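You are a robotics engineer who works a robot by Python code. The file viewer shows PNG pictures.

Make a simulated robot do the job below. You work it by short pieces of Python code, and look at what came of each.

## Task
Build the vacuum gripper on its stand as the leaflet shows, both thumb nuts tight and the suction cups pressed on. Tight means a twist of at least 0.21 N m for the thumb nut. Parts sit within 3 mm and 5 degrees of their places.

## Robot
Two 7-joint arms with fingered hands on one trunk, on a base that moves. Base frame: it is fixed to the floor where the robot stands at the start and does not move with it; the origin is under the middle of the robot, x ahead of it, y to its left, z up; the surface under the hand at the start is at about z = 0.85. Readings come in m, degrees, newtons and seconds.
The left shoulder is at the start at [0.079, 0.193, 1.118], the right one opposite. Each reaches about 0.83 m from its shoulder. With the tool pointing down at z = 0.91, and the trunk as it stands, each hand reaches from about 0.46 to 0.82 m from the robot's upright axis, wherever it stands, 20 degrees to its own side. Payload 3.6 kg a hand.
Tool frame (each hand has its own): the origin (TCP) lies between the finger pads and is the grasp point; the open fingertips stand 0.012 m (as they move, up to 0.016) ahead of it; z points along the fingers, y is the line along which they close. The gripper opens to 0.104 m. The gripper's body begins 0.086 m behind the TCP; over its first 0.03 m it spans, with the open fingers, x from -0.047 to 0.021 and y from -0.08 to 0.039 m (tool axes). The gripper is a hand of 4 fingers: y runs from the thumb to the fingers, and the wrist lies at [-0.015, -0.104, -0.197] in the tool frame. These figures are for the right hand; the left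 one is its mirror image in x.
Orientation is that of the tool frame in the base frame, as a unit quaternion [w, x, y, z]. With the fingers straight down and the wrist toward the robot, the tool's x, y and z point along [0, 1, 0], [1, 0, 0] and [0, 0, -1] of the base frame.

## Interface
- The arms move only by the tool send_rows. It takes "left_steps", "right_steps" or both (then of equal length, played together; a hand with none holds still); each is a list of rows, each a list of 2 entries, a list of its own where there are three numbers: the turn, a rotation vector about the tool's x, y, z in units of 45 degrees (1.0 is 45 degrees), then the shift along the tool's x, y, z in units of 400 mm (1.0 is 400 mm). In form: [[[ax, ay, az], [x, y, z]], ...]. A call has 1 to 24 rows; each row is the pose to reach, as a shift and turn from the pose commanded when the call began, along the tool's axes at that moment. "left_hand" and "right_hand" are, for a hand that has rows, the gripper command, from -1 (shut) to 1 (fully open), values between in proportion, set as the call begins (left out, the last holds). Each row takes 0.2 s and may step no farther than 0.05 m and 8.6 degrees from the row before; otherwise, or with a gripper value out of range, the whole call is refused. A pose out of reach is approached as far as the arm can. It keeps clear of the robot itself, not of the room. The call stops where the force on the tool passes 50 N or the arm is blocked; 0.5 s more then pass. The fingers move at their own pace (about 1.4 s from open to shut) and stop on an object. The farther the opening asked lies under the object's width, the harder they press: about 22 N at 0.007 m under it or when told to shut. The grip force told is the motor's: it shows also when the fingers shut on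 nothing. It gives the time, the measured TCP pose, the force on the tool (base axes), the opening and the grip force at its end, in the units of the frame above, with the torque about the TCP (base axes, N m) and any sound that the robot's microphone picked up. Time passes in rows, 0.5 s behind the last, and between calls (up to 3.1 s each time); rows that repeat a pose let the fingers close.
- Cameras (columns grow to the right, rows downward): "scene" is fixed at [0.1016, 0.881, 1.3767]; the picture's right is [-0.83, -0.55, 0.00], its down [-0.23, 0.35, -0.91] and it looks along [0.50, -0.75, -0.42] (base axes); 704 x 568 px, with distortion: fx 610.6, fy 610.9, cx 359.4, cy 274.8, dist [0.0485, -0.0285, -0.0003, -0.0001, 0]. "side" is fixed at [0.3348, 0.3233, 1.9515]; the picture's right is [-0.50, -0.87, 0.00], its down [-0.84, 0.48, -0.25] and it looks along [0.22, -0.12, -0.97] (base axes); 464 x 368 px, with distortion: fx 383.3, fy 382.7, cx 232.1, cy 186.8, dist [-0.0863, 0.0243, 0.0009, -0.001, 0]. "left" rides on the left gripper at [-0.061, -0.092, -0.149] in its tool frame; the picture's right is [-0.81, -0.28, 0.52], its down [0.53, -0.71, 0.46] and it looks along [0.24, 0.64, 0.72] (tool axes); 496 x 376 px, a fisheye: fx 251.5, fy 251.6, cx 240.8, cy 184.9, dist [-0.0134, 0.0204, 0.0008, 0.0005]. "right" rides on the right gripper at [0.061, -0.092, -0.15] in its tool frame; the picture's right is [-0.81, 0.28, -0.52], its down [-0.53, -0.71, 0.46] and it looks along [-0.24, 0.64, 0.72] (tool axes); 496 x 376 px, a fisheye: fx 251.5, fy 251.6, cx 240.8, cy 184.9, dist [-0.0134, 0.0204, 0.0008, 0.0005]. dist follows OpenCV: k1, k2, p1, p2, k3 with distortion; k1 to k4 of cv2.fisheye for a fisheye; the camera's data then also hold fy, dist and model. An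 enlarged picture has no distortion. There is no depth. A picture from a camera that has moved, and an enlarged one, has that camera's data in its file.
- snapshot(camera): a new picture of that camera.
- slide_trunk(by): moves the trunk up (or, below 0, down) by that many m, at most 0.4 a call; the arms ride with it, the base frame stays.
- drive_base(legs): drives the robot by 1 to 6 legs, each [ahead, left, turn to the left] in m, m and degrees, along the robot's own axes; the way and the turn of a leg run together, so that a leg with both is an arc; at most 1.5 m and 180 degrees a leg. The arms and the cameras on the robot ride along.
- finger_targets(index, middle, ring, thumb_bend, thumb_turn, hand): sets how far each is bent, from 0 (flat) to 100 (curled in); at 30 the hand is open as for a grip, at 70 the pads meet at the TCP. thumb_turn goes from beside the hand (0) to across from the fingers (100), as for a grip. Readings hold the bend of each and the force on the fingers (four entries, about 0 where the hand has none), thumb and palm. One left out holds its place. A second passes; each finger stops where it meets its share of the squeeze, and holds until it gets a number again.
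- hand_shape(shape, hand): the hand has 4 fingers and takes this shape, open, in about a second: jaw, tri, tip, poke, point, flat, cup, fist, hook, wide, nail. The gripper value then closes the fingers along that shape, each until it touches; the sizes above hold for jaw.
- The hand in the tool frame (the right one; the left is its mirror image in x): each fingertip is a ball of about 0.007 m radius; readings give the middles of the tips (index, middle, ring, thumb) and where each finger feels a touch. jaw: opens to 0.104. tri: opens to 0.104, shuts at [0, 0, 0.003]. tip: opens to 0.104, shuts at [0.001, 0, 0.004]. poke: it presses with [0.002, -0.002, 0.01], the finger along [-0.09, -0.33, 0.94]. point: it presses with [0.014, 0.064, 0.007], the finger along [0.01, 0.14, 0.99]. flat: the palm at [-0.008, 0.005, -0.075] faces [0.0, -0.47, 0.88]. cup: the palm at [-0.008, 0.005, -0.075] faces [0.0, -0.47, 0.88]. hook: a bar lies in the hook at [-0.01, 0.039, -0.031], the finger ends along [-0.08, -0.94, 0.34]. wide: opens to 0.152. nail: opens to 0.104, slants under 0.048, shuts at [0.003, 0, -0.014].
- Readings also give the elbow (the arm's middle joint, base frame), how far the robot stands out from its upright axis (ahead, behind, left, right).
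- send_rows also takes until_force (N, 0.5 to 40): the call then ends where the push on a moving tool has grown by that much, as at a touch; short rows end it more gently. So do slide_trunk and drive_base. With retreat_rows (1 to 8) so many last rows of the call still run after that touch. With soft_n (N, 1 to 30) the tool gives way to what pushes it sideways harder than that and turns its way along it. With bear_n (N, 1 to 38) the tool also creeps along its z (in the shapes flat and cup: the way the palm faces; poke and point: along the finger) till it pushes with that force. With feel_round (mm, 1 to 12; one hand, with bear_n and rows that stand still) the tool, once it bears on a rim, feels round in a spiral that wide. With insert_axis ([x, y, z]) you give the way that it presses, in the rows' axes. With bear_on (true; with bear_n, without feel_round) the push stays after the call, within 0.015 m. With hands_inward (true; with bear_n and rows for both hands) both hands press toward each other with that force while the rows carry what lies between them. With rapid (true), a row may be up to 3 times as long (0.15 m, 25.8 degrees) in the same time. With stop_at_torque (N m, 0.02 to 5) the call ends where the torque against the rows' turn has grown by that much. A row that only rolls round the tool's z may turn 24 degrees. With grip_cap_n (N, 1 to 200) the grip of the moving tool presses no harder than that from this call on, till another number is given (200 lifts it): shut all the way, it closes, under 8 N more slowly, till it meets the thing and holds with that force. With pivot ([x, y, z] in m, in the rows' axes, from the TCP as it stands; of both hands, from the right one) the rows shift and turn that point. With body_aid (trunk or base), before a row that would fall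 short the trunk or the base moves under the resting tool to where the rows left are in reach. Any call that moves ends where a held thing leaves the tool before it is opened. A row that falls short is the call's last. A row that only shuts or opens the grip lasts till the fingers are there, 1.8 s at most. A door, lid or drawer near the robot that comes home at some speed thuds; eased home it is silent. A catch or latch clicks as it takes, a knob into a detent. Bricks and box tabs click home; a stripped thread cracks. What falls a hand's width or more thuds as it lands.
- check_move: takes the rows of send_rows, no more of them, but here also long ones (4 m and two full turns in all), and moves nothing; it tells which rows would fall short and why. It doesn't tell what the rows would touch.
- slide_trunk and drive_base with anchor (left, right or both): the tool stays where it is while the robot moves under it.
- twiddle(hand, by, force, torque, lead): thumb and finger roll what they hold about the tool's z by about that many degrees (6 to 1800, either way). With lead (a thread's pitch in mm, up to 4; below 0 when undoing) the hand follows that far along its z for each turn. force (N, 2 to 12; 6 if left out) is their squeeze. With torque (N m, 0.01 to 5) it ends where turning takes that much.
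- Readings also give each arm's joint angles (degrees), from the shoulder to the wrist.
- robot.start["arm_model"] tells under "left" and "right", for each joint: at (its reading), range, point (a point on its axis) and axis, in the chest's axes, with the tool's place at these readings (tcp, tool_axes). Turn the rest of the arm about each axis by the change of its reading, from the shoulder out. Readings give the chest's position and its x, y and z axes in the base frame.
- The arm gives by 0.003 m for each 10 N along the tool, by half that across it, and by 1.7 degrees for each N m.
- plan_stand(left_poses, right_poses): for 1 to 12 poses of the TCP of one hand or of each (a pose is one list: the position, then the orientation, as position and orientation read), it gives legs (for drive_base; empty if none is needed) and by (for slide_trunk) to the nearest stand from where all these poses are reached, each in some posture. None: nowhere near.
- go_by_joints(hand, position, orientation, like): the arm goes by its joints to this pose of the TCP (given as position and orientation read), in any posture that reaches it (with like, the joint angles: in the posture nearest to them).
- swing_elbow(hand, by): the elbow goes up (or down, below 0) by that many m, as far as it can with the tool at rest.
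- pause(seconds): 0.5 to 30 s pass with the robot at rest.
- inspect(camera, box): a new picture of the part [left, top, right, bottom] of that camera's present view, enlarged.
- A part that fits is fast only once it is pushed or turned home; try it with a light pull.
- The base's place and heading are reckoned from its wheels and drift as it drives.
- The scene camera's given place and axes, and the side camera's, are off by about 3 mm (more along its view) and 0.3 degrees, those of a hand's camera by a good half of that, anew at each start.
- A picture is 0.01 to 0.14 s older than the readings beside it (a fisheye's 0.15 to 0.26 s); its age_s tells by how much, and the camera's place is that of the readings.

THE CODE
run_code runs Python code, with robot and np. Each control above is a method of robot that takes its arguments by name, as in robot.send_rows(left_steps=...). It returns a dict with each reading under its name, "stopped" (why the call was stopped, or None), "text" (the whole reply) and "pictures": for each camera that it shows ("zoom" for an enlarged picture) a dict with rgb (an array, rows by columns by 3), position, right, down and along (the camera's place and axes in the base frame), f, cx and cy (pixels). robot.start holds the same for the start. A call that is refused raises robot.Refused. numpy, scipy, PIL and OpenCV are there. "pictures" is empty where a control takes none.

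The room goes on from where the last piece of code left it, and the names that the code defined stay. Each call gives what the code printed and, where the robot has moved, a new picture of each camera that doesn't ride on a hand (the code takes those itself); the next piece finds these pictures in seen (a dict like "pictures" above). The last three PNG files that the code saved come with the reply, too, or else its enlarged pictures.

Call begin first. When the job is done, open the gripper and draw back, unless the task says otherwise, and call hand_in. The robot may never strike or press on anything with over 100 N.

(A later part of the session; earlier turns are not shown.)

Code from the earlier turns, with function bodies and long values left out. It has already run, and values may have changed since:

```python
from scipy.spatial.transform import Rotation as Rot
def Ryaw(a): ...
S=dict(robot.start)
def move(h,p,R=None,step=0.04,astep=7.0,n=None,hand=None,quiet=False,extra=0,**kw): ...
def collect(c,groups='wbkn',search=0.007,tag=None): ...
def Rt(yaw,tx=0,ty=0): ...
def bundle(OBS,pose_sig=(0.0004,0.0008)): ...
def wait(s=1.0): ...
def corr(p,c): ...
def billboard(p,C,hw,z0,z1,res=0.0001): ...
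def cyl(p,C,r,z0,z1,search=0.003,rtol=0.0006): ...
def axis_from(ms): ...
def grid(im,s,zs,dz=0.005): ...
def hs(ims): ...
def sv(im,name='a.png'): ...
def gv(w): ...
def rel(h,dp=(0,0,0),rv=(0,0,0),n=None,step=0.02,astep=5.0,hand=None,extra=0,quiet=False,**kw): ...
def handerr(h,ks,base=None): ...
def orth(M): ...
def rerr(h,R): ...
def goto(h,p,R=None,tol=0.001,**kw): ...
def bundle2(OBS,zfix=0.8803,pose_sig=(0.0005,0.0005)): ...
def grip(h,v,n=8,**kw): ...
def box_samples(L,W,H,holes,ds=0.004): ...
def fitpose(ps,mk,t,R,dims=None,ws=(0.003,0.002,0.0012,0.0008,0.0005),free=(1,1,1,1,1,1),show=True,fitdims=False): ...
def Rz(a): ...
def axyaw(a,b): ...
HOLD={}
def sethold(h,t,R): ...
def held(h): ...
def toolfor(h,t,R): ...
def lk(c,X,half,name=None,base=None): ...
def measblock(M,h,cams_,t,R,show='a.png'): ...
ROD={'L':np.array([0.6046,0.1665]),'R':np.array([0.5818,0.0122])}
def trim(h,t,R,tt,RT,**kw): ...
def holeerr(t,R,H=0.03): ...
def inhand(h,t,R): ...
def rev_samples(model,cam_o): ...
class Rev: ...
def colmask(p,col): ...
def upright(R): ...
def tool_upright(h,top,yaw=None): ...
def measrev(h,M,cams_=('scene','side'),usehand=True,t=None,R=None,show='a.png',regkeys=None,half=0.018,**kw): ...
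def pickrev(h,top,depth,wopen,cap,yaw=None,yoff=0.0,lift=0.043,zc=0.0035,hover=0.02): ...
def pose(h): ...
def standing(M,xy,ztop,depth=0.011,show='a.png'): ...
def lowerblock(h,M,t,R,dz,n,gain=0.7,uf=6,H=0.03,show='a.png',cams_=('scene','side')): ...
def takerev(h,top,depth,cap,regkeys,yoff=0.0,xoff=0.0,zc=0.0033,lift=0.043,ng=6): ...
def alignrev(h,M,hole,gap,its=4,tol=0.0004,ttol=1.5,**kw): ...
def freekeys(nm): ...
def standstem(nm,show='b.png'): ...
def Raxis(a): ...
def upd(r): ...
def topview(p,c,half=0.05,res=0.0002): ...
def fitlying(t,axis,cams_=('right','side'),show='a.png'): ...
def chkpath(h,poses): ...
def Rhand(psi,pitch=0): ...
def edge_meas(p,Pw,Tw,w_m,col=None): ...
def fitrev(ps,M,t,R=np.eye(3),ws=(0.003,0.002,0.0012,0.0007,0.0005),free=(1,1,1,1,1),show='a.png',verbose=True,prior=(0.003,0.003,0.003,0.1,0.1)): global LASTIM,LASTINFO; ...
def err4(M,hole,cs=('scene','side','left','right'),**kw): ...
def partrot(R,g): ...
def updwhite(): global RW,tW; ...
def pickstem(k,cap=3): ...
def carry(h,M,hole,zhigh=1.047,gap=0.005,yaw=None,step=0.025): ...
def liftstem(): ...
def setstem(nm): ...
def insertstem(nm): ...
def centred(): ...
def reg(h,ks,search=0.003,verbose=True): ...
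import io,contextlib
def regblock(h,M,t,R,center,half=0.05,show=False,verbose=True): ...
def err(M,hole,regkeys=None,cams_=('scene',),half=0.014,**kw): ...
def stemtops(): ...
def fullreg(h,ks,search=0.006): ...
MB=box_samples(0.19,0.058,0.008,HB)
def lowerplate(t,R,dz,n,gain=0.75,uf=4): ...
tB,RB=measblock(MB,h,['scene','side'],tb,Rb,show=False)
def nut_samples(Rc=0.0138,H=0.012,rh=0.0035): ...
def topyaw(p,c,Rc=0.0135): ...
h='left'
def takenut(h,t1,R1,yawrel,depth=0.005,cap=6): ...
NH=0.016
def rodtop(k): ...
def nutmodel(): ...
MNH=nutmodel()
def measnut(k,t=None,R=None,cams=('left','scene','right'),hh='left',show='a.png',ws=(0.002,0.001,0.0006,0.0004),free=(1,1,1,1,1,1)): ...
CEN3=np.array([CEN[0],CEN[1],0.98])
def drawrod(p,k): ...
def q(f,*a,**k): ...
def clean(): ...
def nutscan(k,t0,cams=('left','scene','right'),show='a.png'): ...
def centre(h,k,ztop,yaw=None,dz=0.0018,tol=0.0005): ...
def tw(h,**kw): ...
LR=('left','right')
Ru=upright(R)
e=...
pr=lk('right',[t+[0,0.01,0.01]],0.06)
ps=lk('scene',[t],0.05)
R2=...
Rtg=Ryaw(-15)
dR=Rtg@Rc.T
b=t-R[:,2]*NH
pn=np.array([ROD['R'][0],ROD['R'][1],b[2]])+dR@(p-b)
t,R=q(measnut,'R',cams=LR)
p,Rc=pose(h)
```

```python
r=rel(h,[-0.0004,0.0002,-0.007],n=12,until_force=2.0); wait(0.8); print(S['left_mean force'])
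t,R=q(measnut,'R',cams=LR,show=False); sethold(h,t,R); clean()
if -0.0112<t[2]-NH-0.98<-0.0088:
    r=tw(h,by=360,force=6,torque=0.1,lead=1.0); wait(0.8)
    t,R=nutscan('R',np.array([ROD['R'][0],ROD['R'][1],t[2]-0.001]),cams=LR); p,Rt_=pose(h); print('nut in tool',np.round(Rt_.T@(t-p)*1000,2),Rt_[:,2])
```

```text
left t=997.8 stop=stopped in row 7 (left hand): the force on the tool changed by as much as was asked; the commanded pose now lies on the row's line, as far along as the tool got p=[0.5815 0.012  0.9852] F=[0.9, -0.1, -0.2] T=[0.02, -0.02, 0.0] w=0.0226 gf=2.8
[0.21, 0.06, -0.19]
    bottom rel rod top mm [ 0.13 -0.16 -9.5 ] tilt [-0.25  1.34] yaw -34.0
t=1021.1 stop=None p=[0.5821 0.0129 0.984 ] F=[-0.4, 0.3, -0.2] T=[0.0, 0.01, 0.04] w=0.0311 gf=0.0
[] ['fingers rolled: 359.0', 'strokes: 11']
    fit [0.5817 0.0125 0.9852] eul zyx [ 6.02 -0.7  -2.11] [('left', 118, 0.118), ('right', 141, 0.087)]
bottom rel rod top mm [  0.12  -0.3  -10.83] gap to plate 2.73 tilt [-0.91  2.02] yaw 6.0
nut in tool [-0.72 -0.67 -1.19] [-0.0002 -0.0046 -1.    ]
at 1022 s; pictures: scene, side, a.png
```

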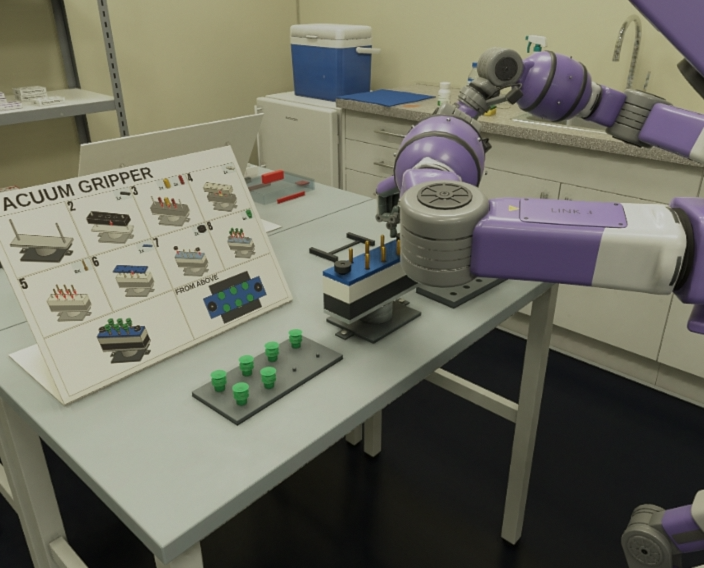

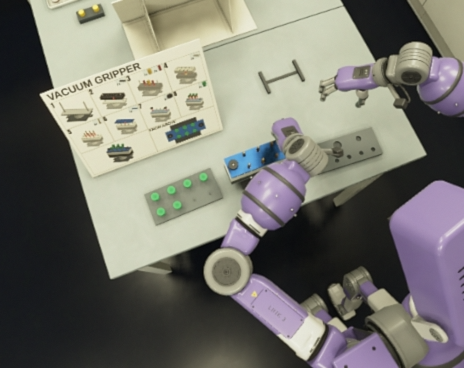

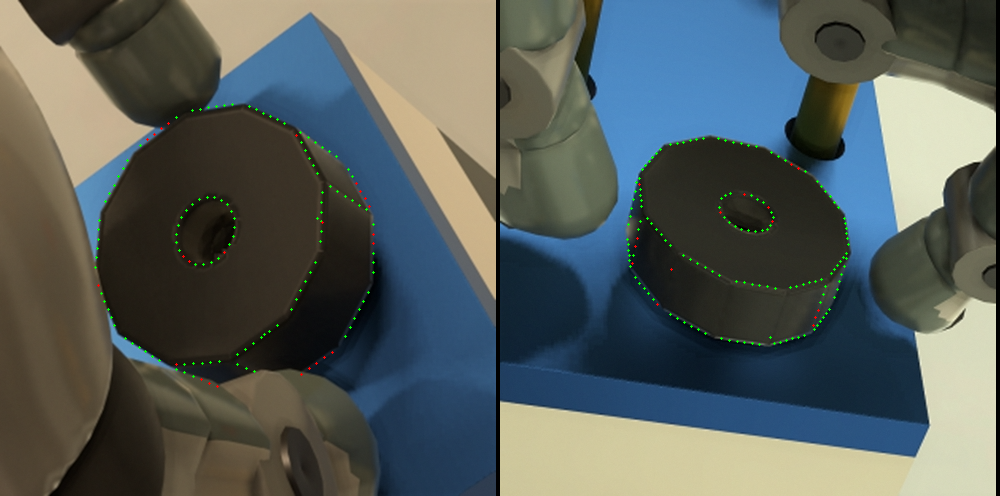

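```python
centre(h,'R',t[2],yaw=-15)
r=tw(h,by=1080,force=6,torque=0.1,lead=1.0); wait(0.8)
t,R=nutscan('R',np.array([ROD['R'][0],ROD['R'][1],0.9826]),cams=LR); p,Rt_=pose(h); print('nut in tool',np.round(Rt_.T@(t-p)*1000,2),Rt_[:,2])
```

```text
centre err [0.69 0.78 0.61] [ 0.26 -0.01 -0.17]
  centre err [-0.57 -0.12 -0.52] [ 0.38 -0.05 -0.17]
  centre err [ 0.23  0.44 -0.6 ] [ 0.34  0.01 -0.14]
t=1086.0 stop=the twist at the wrist rose to the torque asked for p=[0.5822 0.0127 0.9812] F=[-0.9, -0.1, -0.2] T=[-0.01, -0.02, -0.04] w=0.0294 gf=0.0
[] ['fingers rolled: 851.0', 'strokes: 23', 'stopped: the twist at the wrist rose to the torque asked for']
    fit [0.5819 0.0124 0.9823] eul zyx [10.22  1.37  0.41] [('left', 120, 0.077), ('right', 129, 0.068)]
bottom rel rod top mm [ -0.25   0.26 -13.69] gap to plate -0.13 tilt [ 1.42 -0.17] yaw 10.2
nut in tool [-1.02  1.19 -0.78] [ 0.0043  0.0003 -1.    ]
at 1087 s; pictures: scene, side, a.png
```

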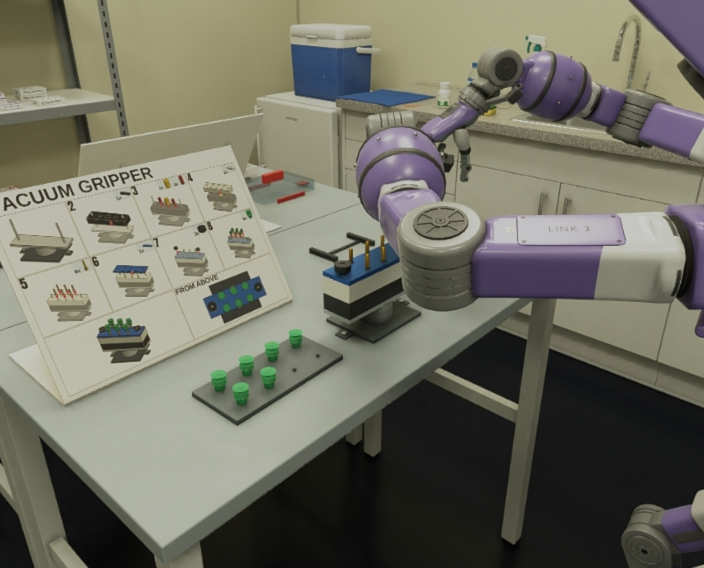

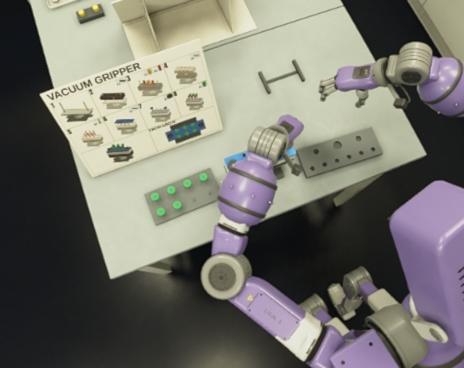

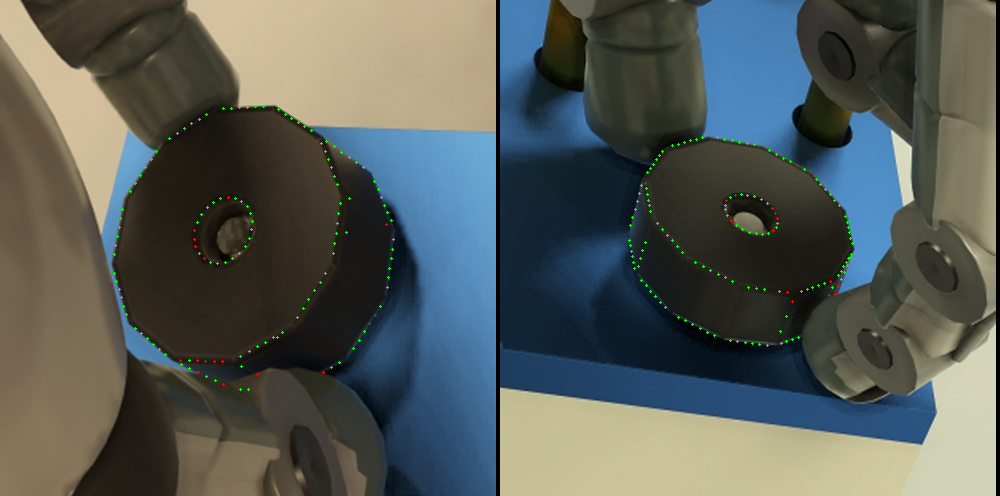

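```python
p,Rc=pose(h); print(p,np.degrees(np.arctan2(Rc[1,1],Rc[0,1])),S.get('left_touch'),S['left_finger forces'],S['left_joint angles'])
pr=lk('right',[t+[0,0.015,0.005]],0.05); sv(pr['rgb'],'b.png')
r=rel(h,[0,0,0.02],n=6,until_force=3)
if not r['stopped']:
    r=move(h,[ROD['R'][0],ROD['R'][1],1.003],-4.8,astep=6,hand=gv(0.038)); wait(0.8)
    q(regblock,h,MB,tB,RB,rodtop('R')+[0.003,0.02,-0.014],half=0.06); d=np.array([ROD['R'][0],ROD['R'][1],0.980])-pose(h)[0]; print(d)
    rel(h,[d[0],d[1],d[2]*0.3],n=2,quiet=True); r=rel(h,[0,0,d[2]*0.7],n=6,until_force=3); wait(0.8)
    centre(h,'R',0.9823,yaw=-4.8,dz=0.0022)
    t,R=nutscan('R',np.array([ROD['R'][0],ROD['R'][1],0.9823]),cams=LR); p,Rt_=pose(h); print('nut in tool',np.round(Rt_.T@(t-p)*1000,2),Rt_[:,2])
```

```text
[0.5824 0.0139 0.9815] -64.82914556631623 None [0.0, 0.2, 0.0, 0.0, 0.0, 0.0] [112.8, 29.3, -71.0, 85.0, 88.9, -68.1, -11.8]
left t=1088.4 stop=None p=[0.5837 0.012  1.0019] F=[0.4, 0.3, 0.3] T=[0.01, 0.01, 0.02] w=0.0294 gf=0.0
left t=1090.8 stop=None p=[0.5821 0.0115 1.0023] F=[0.0, -0.6, -0.7] T=[-0.03, -0.01, -0.01] w=0.0369 gf=0.0 err 0.6mm 0.26deg
    regblock [-0.04 -0.08  0.98] [" [('left', 129, 0.148)", ' \n']
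[ 0.0003  0.0003 -0.0236]
left t=1093.9 stop=None p=[0.5815 0.0113 0.979 ] F=[0.1, -0.4, -0.2] T=[0.01, 0.02, 0.0] w=0.0369 gf=0.1
  centre err [-0.09 -0.32 -0.55] [0.1  0.13 0.07]
    fit [0.5817 0.0125 0.9824] eul zyx [ 9.31 -0.65 -2.06] [('left', 127, 0.101), ('right', 144, 0.093)]
bottom rel rod top mm [  0.15  -0.28 -13.6 ] gap to plate -0.03 tilt [-0.97  1.93] yaw 9.3
nut in tool [ 0.56 -0.09 -2.84] [ 0.0023 -0.0018 -1.    ]
at 1095 s; pictures: scene, side, b.png, a.png
```

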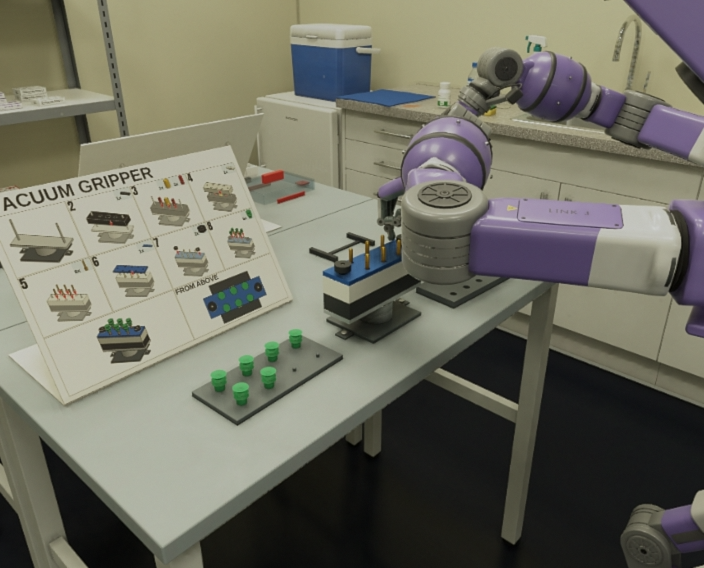

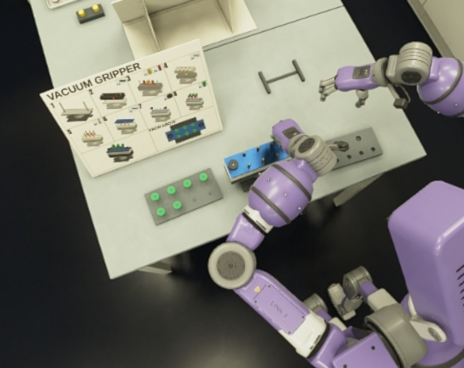

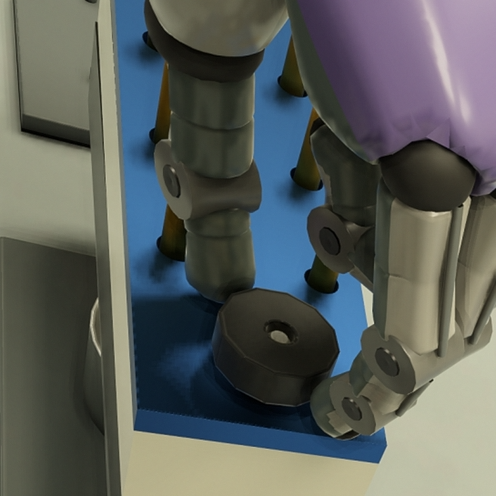

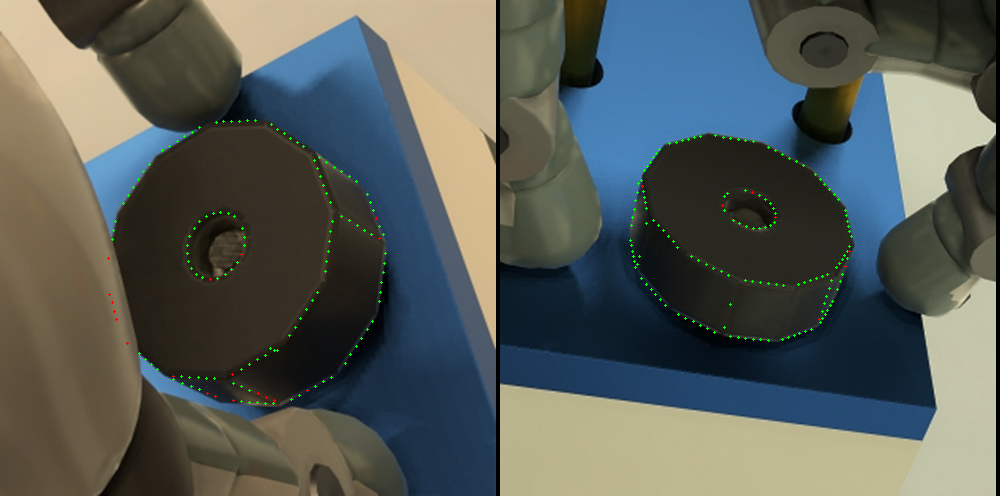

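```python
rel(h,[0,0,0.001],n=1,quiet=True); wait(0.6)
def torq(h,n=5):
    T=[];Fm=[]
    for i in range(n): r=wait(0.5); T.append(r[h+'_torque']); Fm.append(r[h+'_mean force'])
    return np.mean(T,0),np.std(T,0),np.mean(Fm,0)
T0=torq(h,8); print('free',T0)
grip(h,-1,n=8,grip_cap_n=18); print(S['left_fingertips'],S.get('left_touch')); print('gripped',torq(h))
def nutyaw(k,R,cams=LR,show=False):
    t0=np.array([ROD[k][0],ROD[k][1],0.9824]); yaw=np.degrees(np.arctan2(R[1,0],R[0,0]))
    c=rodtop(k)+(CEN3-rodtop(k))*[0.25,0.25,0]-[0,0,0.014]
    with contextlib.redirect_stdout(io.StringIO()):
        for cam in cams:
            if cam in LR: regblock(cam,MB,tB,RB,c,half=0.06)
        ps=[p for p in [lk(cam,[t0-[0,0,0.006]],0.025) for cam in cams] if p is not None]
        t,R=fitpose(ps,MNH,t0,Rz(yaw),ws=(0.001,0.0006,0.0004),free=(1,1,1,0,0,1),show=show)
    return t,R,np.degrees(np.arctan2(R[1,0],R[0,0]))
def toolyaw(h): Rc=pose(h)[1]; return np.degrees(np.arctan2(Rc[1,1],Rc[0,1]))
t,R,y=nutyaw('R',R); print('nut',y,'tool',toolyaw(h))
for i in range(4):
    r=rel(h,[0,0,0],[0,0,-3],n=3,quiet=True,stop_at_torque=0.2); T=torq(h,4); t,R,y=nutyaw('R',R,show='a.png')
    print(i,r['stopped'],'T',np.round(T[0],3),'F',np.round(T[2],1),'nut %.1f tool %.1f'%(y,toolyaw(h)),S['left_finger forces'],S.get('left_touch'))
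    if abs(T[0][2])>0.25: break
```

```text
free (array([ 0.0063, -0.0037,  0.0125]), array([0.0141, 0.0132, 0.0171]), array([ 0.1638,  0.0725, -0.0188]))
left t=1102.3 stop=None p=[0.5821 0.012  0.9792] F=[-0.7, 1.0, -0.2] T=[-0.02, -0.01, -0.06] w=0.0206 gf=18.0 ff [16.2, 0.0, 0.0, 0.0, 16.4, 0.0]
[[0.0002, 0.0169, 0.0041], [0.0085, -0.0026, -0.0589], [0.0257, -0.0039, -0.0659], [0.0008, -0.0179, 0.0026]] [[0.0, 0.0132, 0.0034], None, None, [-0.0005, -0.013, 0.0028]]
gripped (array([ 0.004,  0.012, -0.046]), array([0.0273, 0.0117, 0.0215]), array([-0.11 , -0.466, -0.032]))
nut 10.438100833033447 tool -4.925692060837718
0 None T [-0.01   0.008  0.008] F [0.1 0.3 0.1] nut 10.7 tool -7.9 [16.2, 0.0, 0.1, 0.0, 16.2, 0.1] [[-0.0006, 0.0126, 0.0046], None, None, [-0.0008, -0.0127, 0.0027]]
1 None T [-0.015 -0.025  0.06 ] F [0.5 0.7 0.2] nut 10.5 tool -10.4 [16.4, 0.1, 0.0, 0.0, 16.0, 0.0] [[0.0005, 0.0129, 0.0039], None, None, [-0.0009, -0.0138, 0.0029]]
2 None T [0.032 0.012 0.138] F [-1.6  1.7  0.1] nut 11.6 tool -13.7 [14.4, 0.0, 0.0, 0.0, 16.3, 0.1] [[-0.0001, 0.0137, 0.0036], None, None, [-0.0012, -0.0121, 0.0027]]
3 None T [0.02  0.003 0.18 ] F [-0.6  0.5 -0.1] nut 8.0 tool -16.5 [16.6, 0.1, 0.1, 0.1, 17.2, 0.0] [[-0.0004, 0.0126, 0.0044], None, None, [-0.0009, -0.0132, 0.0027]]
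at 1117 s; pictures: scene, side, a.png
```

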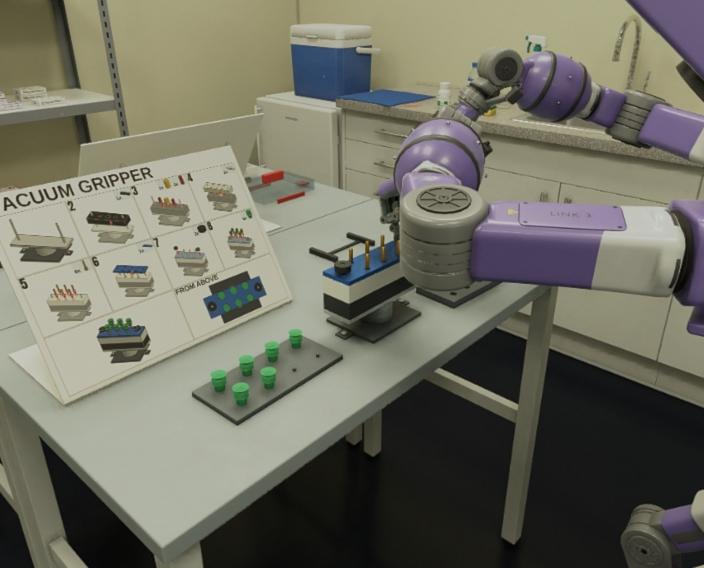

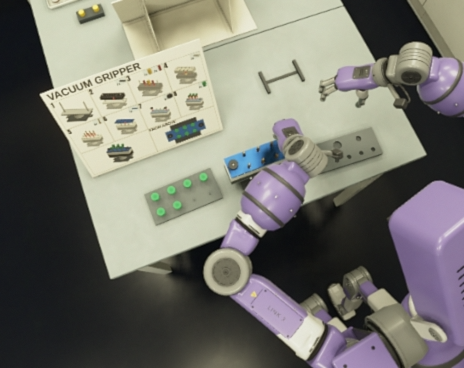

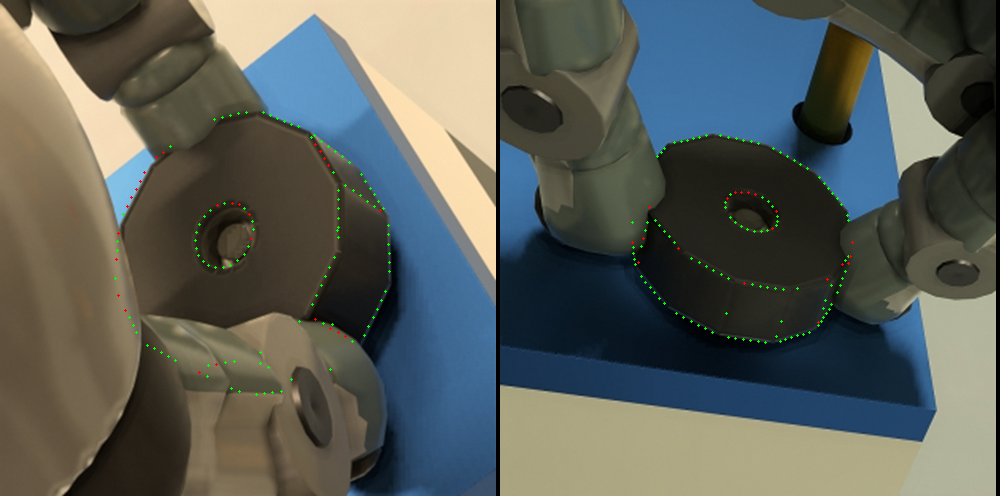

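```python
for i in range(8):
    r=rel(h,[0,0,0],[0,0,-3],n=3,quiet=True,stop_at_torque=0.2); T=torq(h,5); t,R,y=nutyaw('R',Rz(-1.0)@R,show='a.png')
    print(i,r['stopped'],'T',np.round(T[0],3),'F',np.round(T[2],1),'nut %.1f tool %.1f'%(y,toolyaw(h)),S['left_finger forces'],S.get('left_touch'))
    if abs(T[0][2])>0.29: break
```

```text
0 None T [ 0.    -0.022  0.192] F [-0.  -0.8 -0.1] nut 4.8 tool -19.4 [17.2, 0.0, 0.0, 0.0, 16.8, 0.1] [[0.0001, 0.0128, 0.0035], None, None, [0.0001, -0.0132, 0.0025]]
1 None T [-0.006 -0.006  0.188] F [ 0.2 -1.1  0.1] nut 1.9 tool -22.6 [17.4, 0.0, 0.0, 0.1, 16.8, 0.0] [[0.0002, 0.0126, 0.004], None, None, [-0.0002, -0.0122, 0.0034]]
2 None T [-0.008 -0.01   0.218] F [ 1.2 -2.3  0.1] nut -2.4 tool -25.4 [18.7, 0.0, 0.0, 0.0, 16.7, 0.0] [[-0.0005, 0.0132, 0.0037], None, None, [0.0013, -0.0131, 0.0031]]
3 None T [0.008 0.014 0.206] F [-0.2 -1.2  0.1] nut -5.3 tool -28.4 [17.5, 0.0, 0.1, 0.1, 17.2, 0.0] [[0.0001, 0.0133, 0.0041], None, None, [0.0014, -0.0129, 0.003]]
4 None T [-0.006 -0.006  0.22 ] F [ 0. -1. -0.] nut -7.0 tool -31.4 [18.2, 0.0, 0.0, 0.0, 17.7, 0.1] [[0.0002, 0.0137, 0.0038], None, None, [0.0, -0.0126, 0.0027]]
5 None T [-0.008 -0.008  0.2  ] F [-2.  -1.2 -0. ] nut -9.2 tool -34.4 [17.1, 0.0, 0.0, 0.0, 18.1, 0.1] [[-0.0003, 0.0134, 0.0043], None, None, [-0.0002, -0.0131, 0.0037]]
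6 None T [-0.004 -0.014  0.228] F [-0.2 -1.2  0. ] nut -11.8 tool -37.4 [18.1, 0.0, 0.0, 0.0, 17.8, 0.0] [[-0.0009, 0.0128, 0.0039], None, None, [0.0002, -0.0131, 0.0027]]
7 None T [ 0.006 -0.006  0.226] F [-0.3 -0.8 -0. ] nut -13.6 tool -40.3 [17.4, 0.1, 0.0, 0.0, 17.2, 0.0] [[0.0008, 0.0136, 0.0039], None, None, [-0.0004, -0.0126, 0.003]]
at 1144 s; pictures: scene, side, a.png
```

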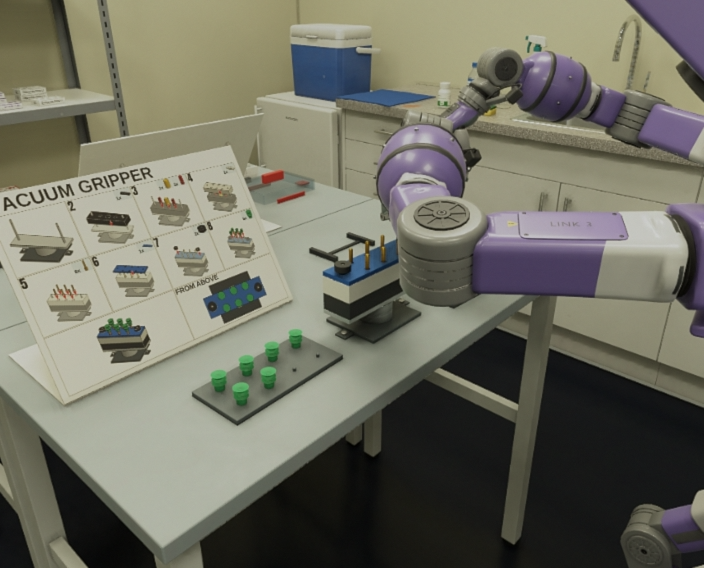

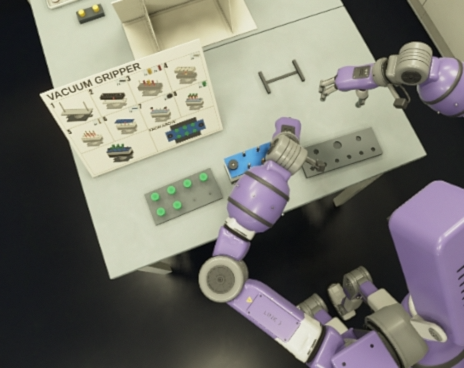

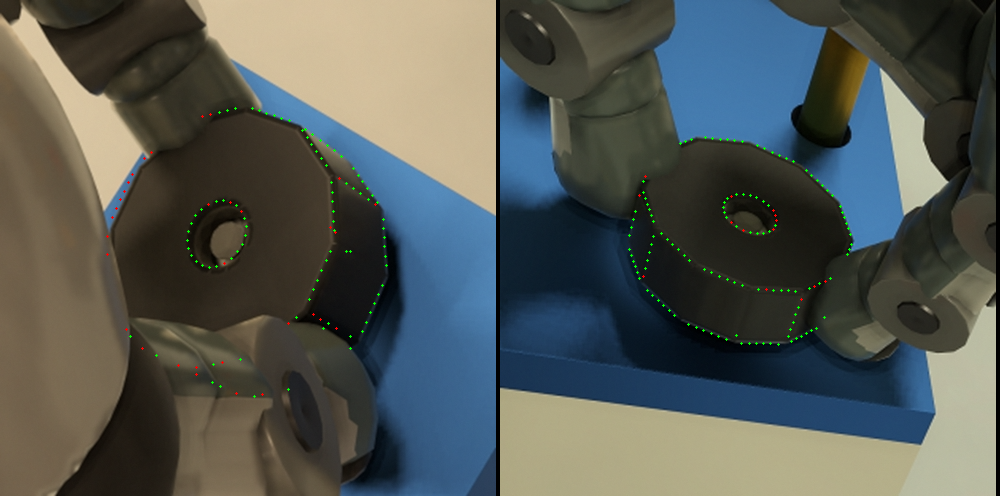

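```python
def regrip(h,k,R,yawlo=-12):
    rel(h,[0,0,0],[0,0,6],n=3,quiet=True); grip(h,gv(0.038),n=4); wait(0.6)
    t,R,y=nutyaw(k,R,cams=CAMS[k]); ty=(y+15-yawlo)%30+yawlo; print('nut yaw',y,'-> tool',ty)
    r=rel(h,[0,0,0],[0,0,ty-toolyaw(h)],astep=4,until_force=3,quiet=True); wait(0.8)
    centre(h,k,0.9823,yaw=ty,dz=0.0015)
    grip(h,-1,n=8,grip_cap_n=20); print(S.get('left_touch')); T=torq(h,4); print('gripped',np.round(T[0],3),np.round(T[2],1))
    return R
CAMS={'R':LR,'L':('left','scene','right')}
def turnto(h,k,R,target=0.29,ymin=-48,stepd=4):
    while toolyaw(h)-stepd>ymin:
        r=rel(h,[0,0,0],[0,0,-stepd],n=3,quiet=True,stop_at_torque=0.2); T=torq(h,5)
        t,R,y=nutyaw(k,Rz(-1.5 if T[0][2]>0.17 else 0)@R,cams=CAMS[k],show='a.png')
        print(r['stopped'],'T',np.round(T[0],3),'F',np.round(T[2],1),'nut %.1f tool %.1f'%(y,toolyaw(h)),S['left_finger forces'][0],S['left_finger forces'][4])
        if T[0][2]>target: return R,True
    return R,False
R=regrip(h,'R',R); R,done=turnto(h,'R',R); print(done)
```

```text
left t=1146.4 stop=None p=[0.5813 0.01   0.9797] F=[0.0, -0.4, 0.9] T=[0.02, 0.0, 0.03] w=0.0391 gf=0.0 ff [0.0, 0.1, 0.1, 0.0, 0.1, 0.0]
nut yaw -12.884721930630901 -> tool 2.115278069369099
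  centre err [-0.54 -0.05  0.49] [-0.07  0.22  0.02]
  centre err [-0.38 -0.08 -0.67] [-0.07  0.23 -0.04]
left t=1153.8 stop=None p=[0.5821 0.0113 0.9793] F=[-0.1, -0.5, -0.3] T=[-0.01, -0.03, -0.01] w=0.0194 gf=20.1 ff [19.7, 0.1, 0.1, 0.0, 18.4, 0.0]
[[-0.0013, 0.0128, 0.0037], None, None, [-0.0003, -0.0142, 0.0025]]
gripped [ 0.002 -0.012  0.01 ] [0.9 0.6 0.2]
None T [ 0.012 -0.04   0.178] F [1.2 2.2 0.1] nut -13.4 tool -1.3 20.0 18.5
None T [ 0.012 -0.034  0.234] F [-0.8  2.8  0. ] nut -14.9 tool -5.4 20.3 20.6
None T [ 0.018 -0.036  0.246] F [-0.   3.7 -0.2] nut -16.4 tool -9.6 20.7 20.2
None T [ 0.006 -0.05   0.272] F [1.5 2.1 0.1] nut -18.2 tool -13.3 21.3 19.7
None T [ 0.008 -0.032  0.274] F [0.3 0.7 0.1] nut -18.9 tool -17.5 20.9 20.8
None T [ 0.018 -0.042  0.286] F [2.6 1.2 0.5] nut -26.1 tool -21.3 21.9 19.3
None T [ 0.004 -0.02   0.294] F [2.4 1.7 0.1] nut -32.2 tool -25.4 21.8 19.5
True
at 1180 s; pictures: scene, side, a.png
```

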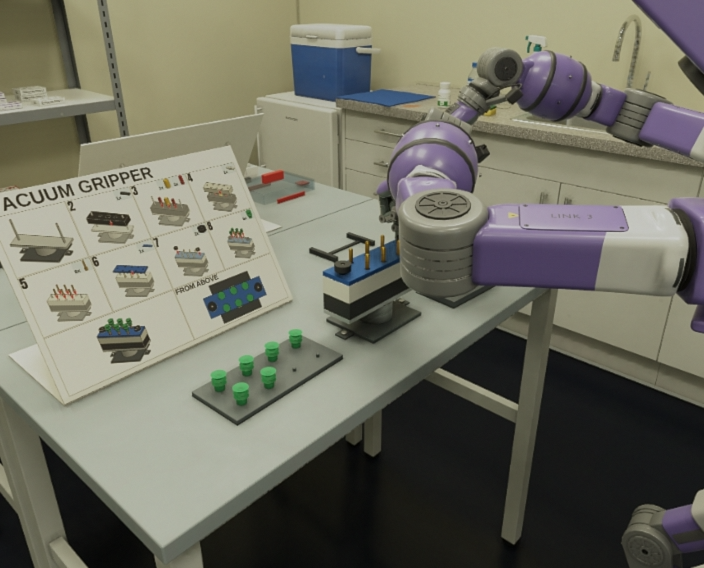

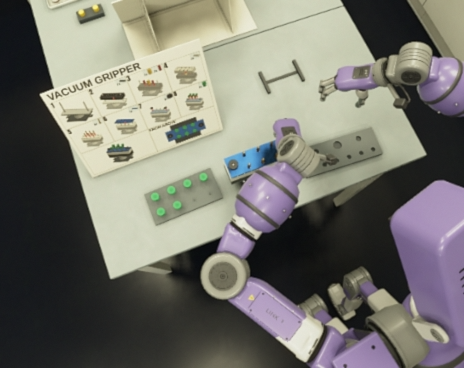

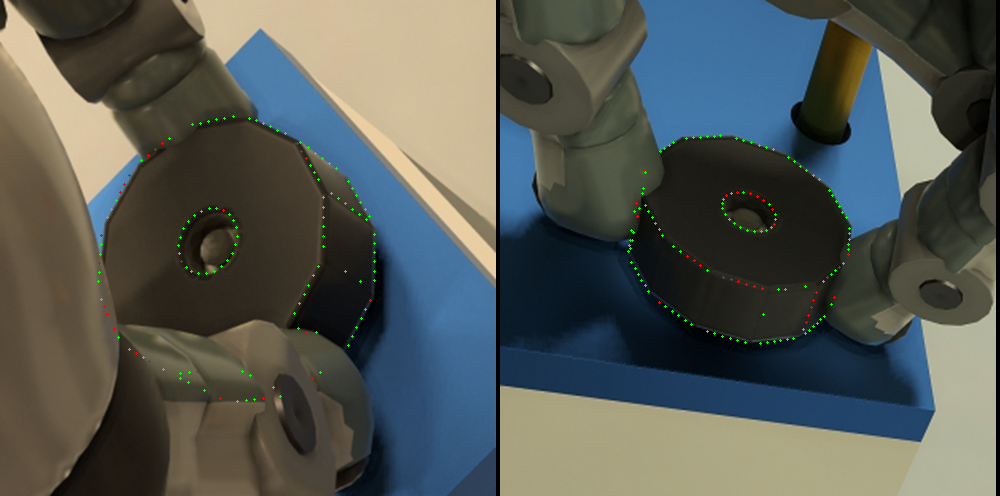

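```python
rel(h,[0,0,0],[0,0,5],n=3,quiet=True); grip(h,gv(0.040),n=4); wait(0.6)
t,R=nutscan('R',np.array([ROD['R'][0],ROD['R'][1],0.9823]),cams=LR,show='b.png'); NR=(t.copy(),R.copy())
r=rel(h,[0,0,0.02],n=5,until_force=3,quiet=True); r=rel(h,[0,0,0.025],n=2,quiet=True)
r=move(h,[ROD['L'][0],ROD['L'][1],1.025],3.0,step=0.03); r=move(h,[ROD['L'][0],ROD['L'][1],1.003],3.0,step=0.012); wait(0.8)
t,R=nutscan('L',np.array([ROD['L'][0],ROD['L'][1],0.9823])); y=np.degrees(np.arctan2(R[1,0],R[0,0])); ty=(y+15+12)%30-12; print(y,ty)
d=np.array([ROD['L'][0],ROD['L'][1],0.9815])-pose(h)[0]
rel(h,[d[0],d[1],d[2]*0.3],[0,0,ty-toolyaw(h)],n=3,quiet=True); r=rel(h,[0,0,d[2]*0.7],n=6,until_force=3); wait(0.8)
centre(h,'L',0.9823,yaw=ty,dz=0.0015)
```

```text
left t=1182.3 stop=None p=[0.5816 0.0118 0.9806] F=[-0.6, -0.5, 0.0] T=[0.01, 0.02, -0.03] w=0.0419 gf=0.1 ff [0.0, 0.0, 0.1, 0.0, 0.0, 0.0]
    fit [0.5819 0.0127 0.9822] eul zyx [-3.71 -0.2  -1.73] [('left', 136, 0.08), ('right', 136, 0.073)]
bottom rel rod top mm [  0.16  -0.02 -13.83] gap to plate -0.26 tilt [-0.09  1.74] yaw 26.3
left t=1186.9 stop=None p=[0.6041 0.1676 1.0245] F=[-0.6, 0.4, 0.0] T=[-0.02, -0.01, 0.01] w=0.0419 gf=0.1 err 1.4mm 0.32deg
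left t=1187.7 stop=None p=[0.6038 0.165  1.0031] F=[0.1, 0.9, 0.9] T=[-0.03, 0.02, 0.01] w=0.0419 gf=0.0 err 1.2mm 0.35deg
    fit [0.6046 0.1667 0.9823] eul zyx [-9.07 -0.29 -0.09] [('left', 127, 0.071), ('scene', 133, 0.104), ('right', 112, 0.128)]
bottom rel rod top mm [  0.11   0.19 -13.68] gap to plate -0.11 tilt [-0.27  0.14] yaw 20.9
-9.071206176932975 5.928793823067025
left t=1190.8 stop=None p=[0.605  0.1654 0.9802] F=[0.5, -0.4, 0.5] T=[0.0, -0.03, -0.01] w=0.0419 gf=0.0
  centre err [0.48 0.14 0.73] [-0.09 -0.3   0.27]
  centre err [-0.11  1.1  -0.26] [-0.02 -0.32  0.21]
  centre err [0.39 0.14 0.76] [-0.   -0.3   0.17]
at 1194 s; pictures: scene, side, b.png, a.png
```

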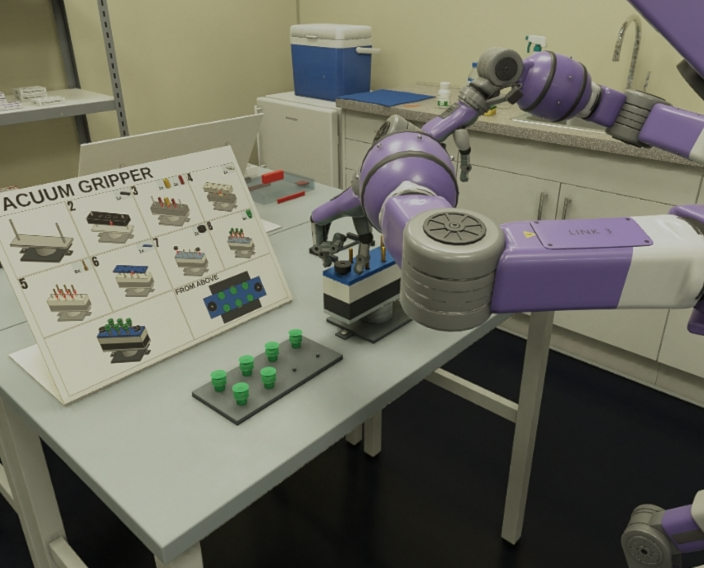

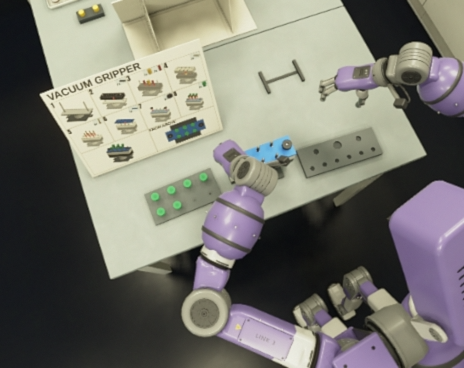

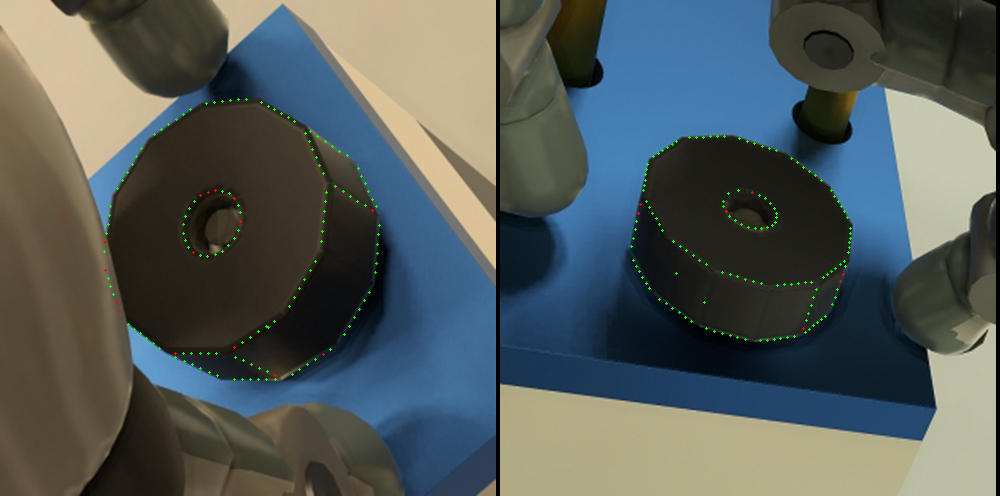

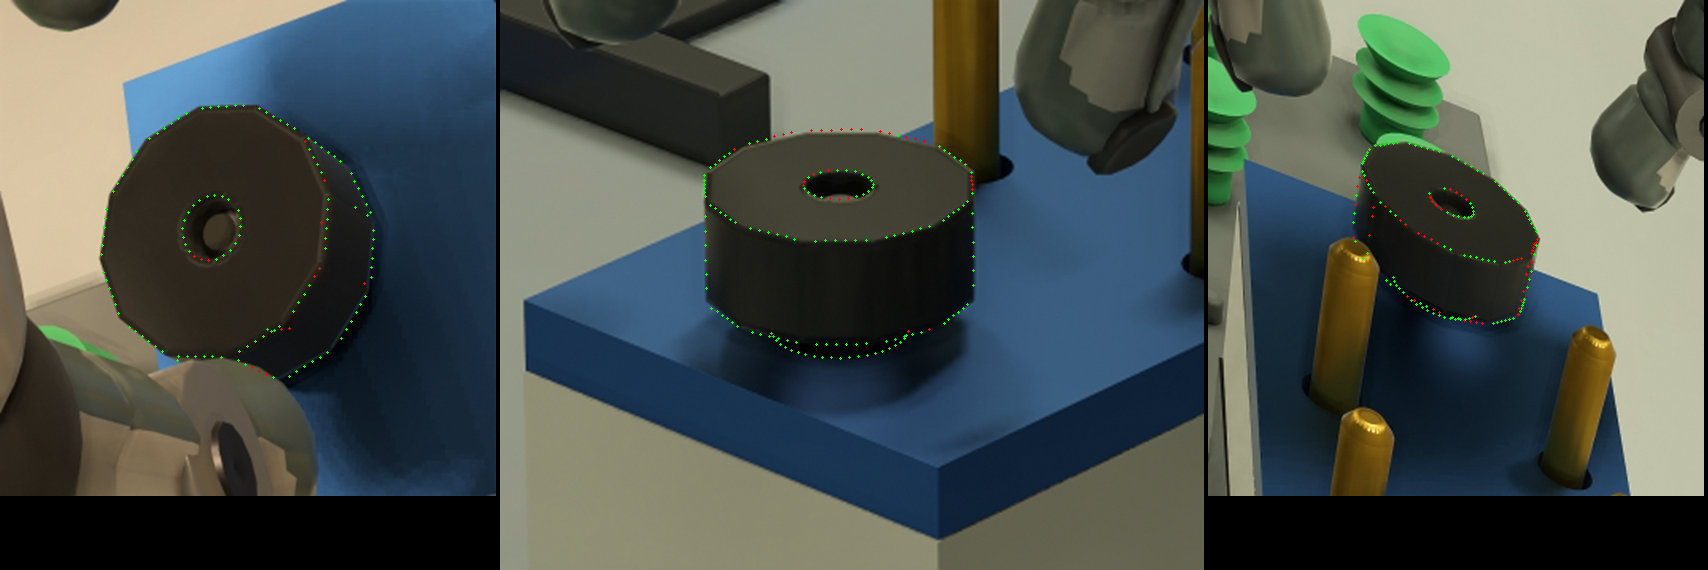

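```python
grip(h,-1,n=8,grip_cap_n=20); print(S.get('left_touch')); T=torq(h,4); print('gripped',np.round(T[0],3),np.round(T[2],1))
def turnto(h,k,R,target=0.29,ymin=-42,stepd=4):
    prev=0
    while toolyaw(h)-stepd>ymin:
        r=rel(h,[0,0,0],[0,0,-stepd],n=3,quiet=True,stop_at_torque=0.25); T=torq(h,5)
        t,R,y=nutyaw(k,Rz(-stepd*0.8 if T[0][2]-prev<0.035 else 0)@R,cams=CAMS[k],show='a.png'); prev=T[0][2]
        print(r['stopped'],'T',np.round(T[0],3),'F',np.round(T[2],1),'nut %.1f tool %.1f'%(y,toolyaw(h)),S['left_finger forces'][0],S['left_finger forces'][4])
        if T[0][2]>target: return R,True
    return R,False
R,done=turnto(h,'L',R); print(done)
```

```text
left t=1197.2 stop=None p=[0.6042 0.1624 0.9809] F=[1.5, -5.7, -0.1] T=[0.0, -0.02, -0.08] w=0.021 gf=19.8 ff [20.6, 0.0, 0.1, 0.0, 15.2, 0.0]
[[-0.0003, 0.0133, 0.0047], None, None, [0.0027, -0.0146, 0.0015]]
gripped [-0.008 -0.028 -0.103] [ 2.2 -4.8  0.1]
None T [-0.018 -0.026 -0.048] F [ 1.7 -4.  -0.1] nut -9.3 tool 1.7 18.9 15.0
None T [ 0.004 -0.008  0.052] F [ 0.2 -4.3 -0.1] nut -8.5 tool -2.2 15.7 18.2
None T [ 0.016 -0.014  0.142] F [-0.7 -2.5 -0. ] nut -8.3 tool -6.2 16.4 18.3
None T [-0.012 -0.042  0.098] F [ 0.4 -0.2 -0. ] nut -16.2 tool -10.1 17.2 16.9
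None T [-0.018 -0.008  0.056] F [-0.4 -6.  -0.1] nut -17.1 tool -14.3 17.8 19.0
None T [-0.004  0.032  0.196] F [-1.4 -7.2 -0.1] nut -16.3 tool -18.2 17.9 21.0
None T [-0.004  0.014  0.22 ] F [-2.  -8.9  0. ] nut -23.2 tool -21.9 18.6 22.1
None T [-0.024  0.004  0.222] F [-3.8 -8.8  0. ] nut -28.9 tool -26.0 17.5 21.9
None T [-0.02  -0.014  0.234] F [-5.  -7.6  0.1] nut -30.3 tool -30.0 16.6 22.0
None T [-0.054 -0.024  0.242] F [-5.  -8.1  0.1] nut -38.7 tool -34.2 17.2 22.1
None T [-0.034 -0.028  0.252] F [-5.3 -7.8 -0.2] nut -42.5 tool -38.2 17.4 21.8
False
at 1237 s; pictures: scene, side, a.png
```

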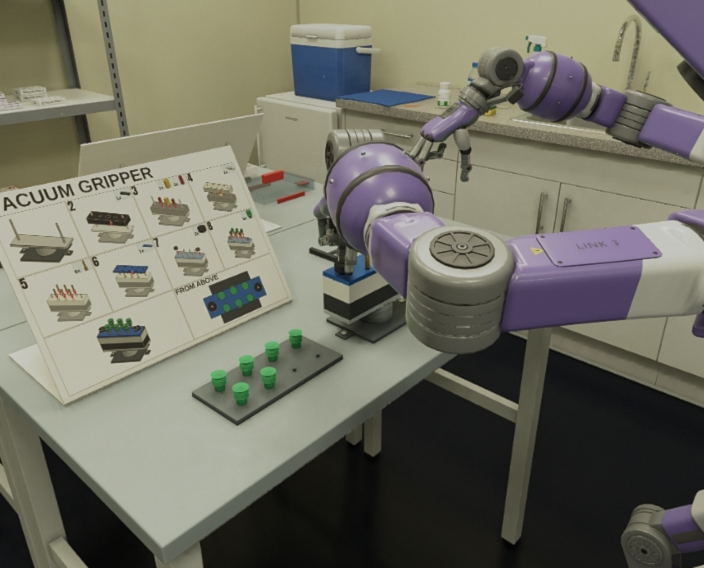

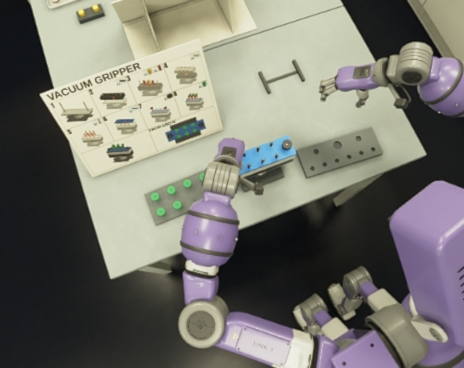

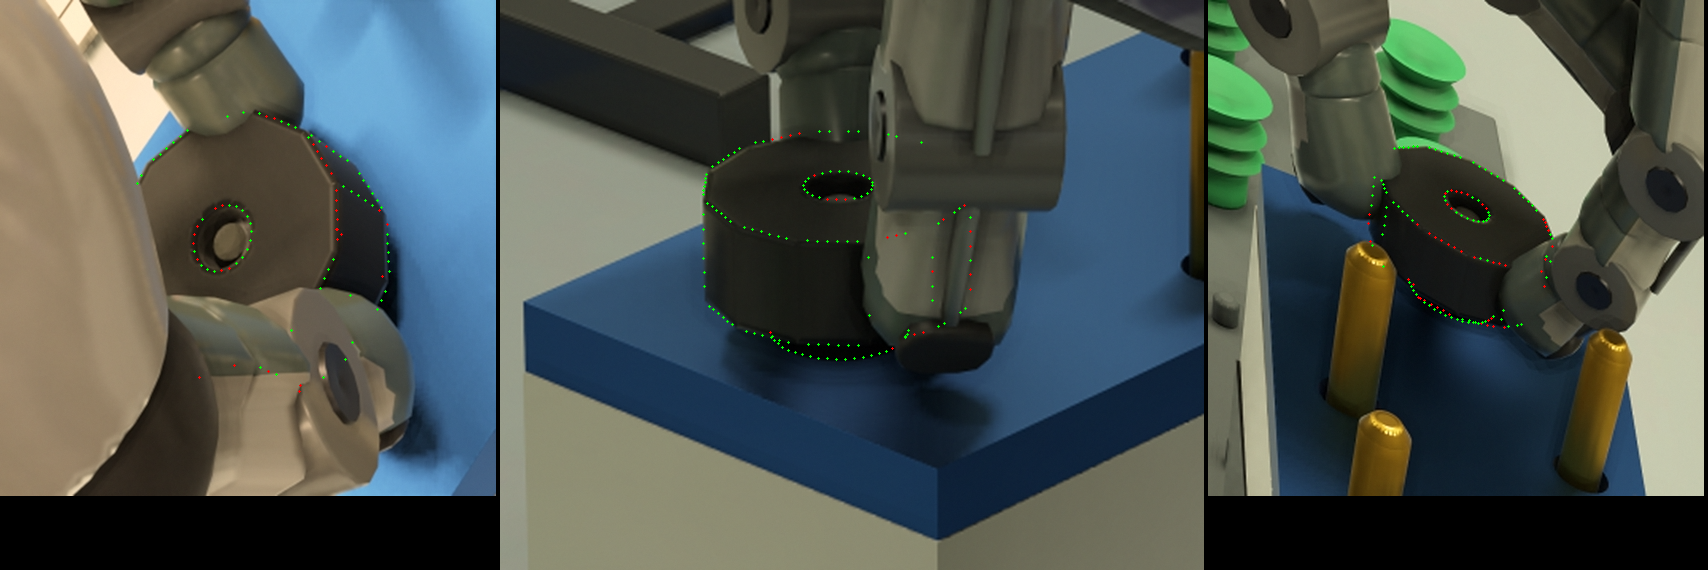

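```python
rel(h,[0,0,0],[0,0,5],n=3,quiet=True); grip(h,gv(0.038),n=4); wait(0.8)
t,R=nutscan('L',np.array([ROD['L'][0],ROD['L'][1],0.9823]),show='b.png'); y=np.degrees(np.arctan2(R[1,0],R[0,0])); ty=(y+15+14)%30-14; print(y,ty)
r=rel(h,[0,0,0],[0,0,ty-toolyaw(h)],astep=4,until_force=3,quiet=True); wait(0.8)
centre(h,'L',0.9823,yaw=ty,dz=0.0018,tol=0.0004)
grip(h,-1,n=8,grip_cap_n=10); print(S.get('left_touch')); T=torq(h,3); print('gripped',np.round(T[0],3),np.round(T[2],1))
grip(h,-1,n=5,grip_cap_n=18); print(S.get('left_touch')); T=torq(h,3); print('gripped',np.round(T[0],3),np.round(T[2],1))
```

```text
left t=1240.8 stop=None p=[0.6026 0.159  0.9805] F=[0.6, 0.4, -0.5] T=[-0.01, -0.01, -0.01] w=0.0387 gf=0.0 ff [0.1, 0.0, 0.0, 0.1, 0.0, 0.1]
    fit [0.6048 0.1668 0.9822] eul zyx [19.95  0.61  0.45] [('left', 104, 0.104), ('scene', 121, 0.104), ('right', 114, 0.205)]
bottom rel rod top mm [ -0.01   0.35 -13.77] gap to plate -0.21 tilt [ 0.73 -0.21] yaw 19.9
19.949743735439508 4.949743735439512
  centre err [-0.14 -0.2   0.52] [ 0.17 -0.12  0.51]
left t=1247.7 stop=None p=[0.6046 0.1661 0.9813] F=[2.5, -0.9, -0.1] T=[0.03, 0.01, -0.02] w=0.0214 gf=9.4 ff [10.5, 0.0, 0.0, 0.0, 8.3, 0.1]
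[[0.0011, 0.0134, 0.004], None, None, [-0.001, -0.0142, 0.0036]]
gripped [ 0.003 -0.037 -0.017] [ 2.2  0.3 -0.1]
left t=1250.3 stop=None p=[0.606  0.1651 0.9811] F=[1.4, -2.1, 0.7] T=[-0.02, 0.01, -0.11] w=0.0189 gf=18.0 ff [18.9, 0.0, 0.0, 0.0, 16.6, 0.0]
[[0.0, 0.0127, 0.0035], None, None, [0.0005, -0.0141, 0.003]]
gripped [-0.007 -0.03  -0.09 ] [ 2.3 -0.4  0.1]
at 1252 s; pictures: scene, side, b.png
```

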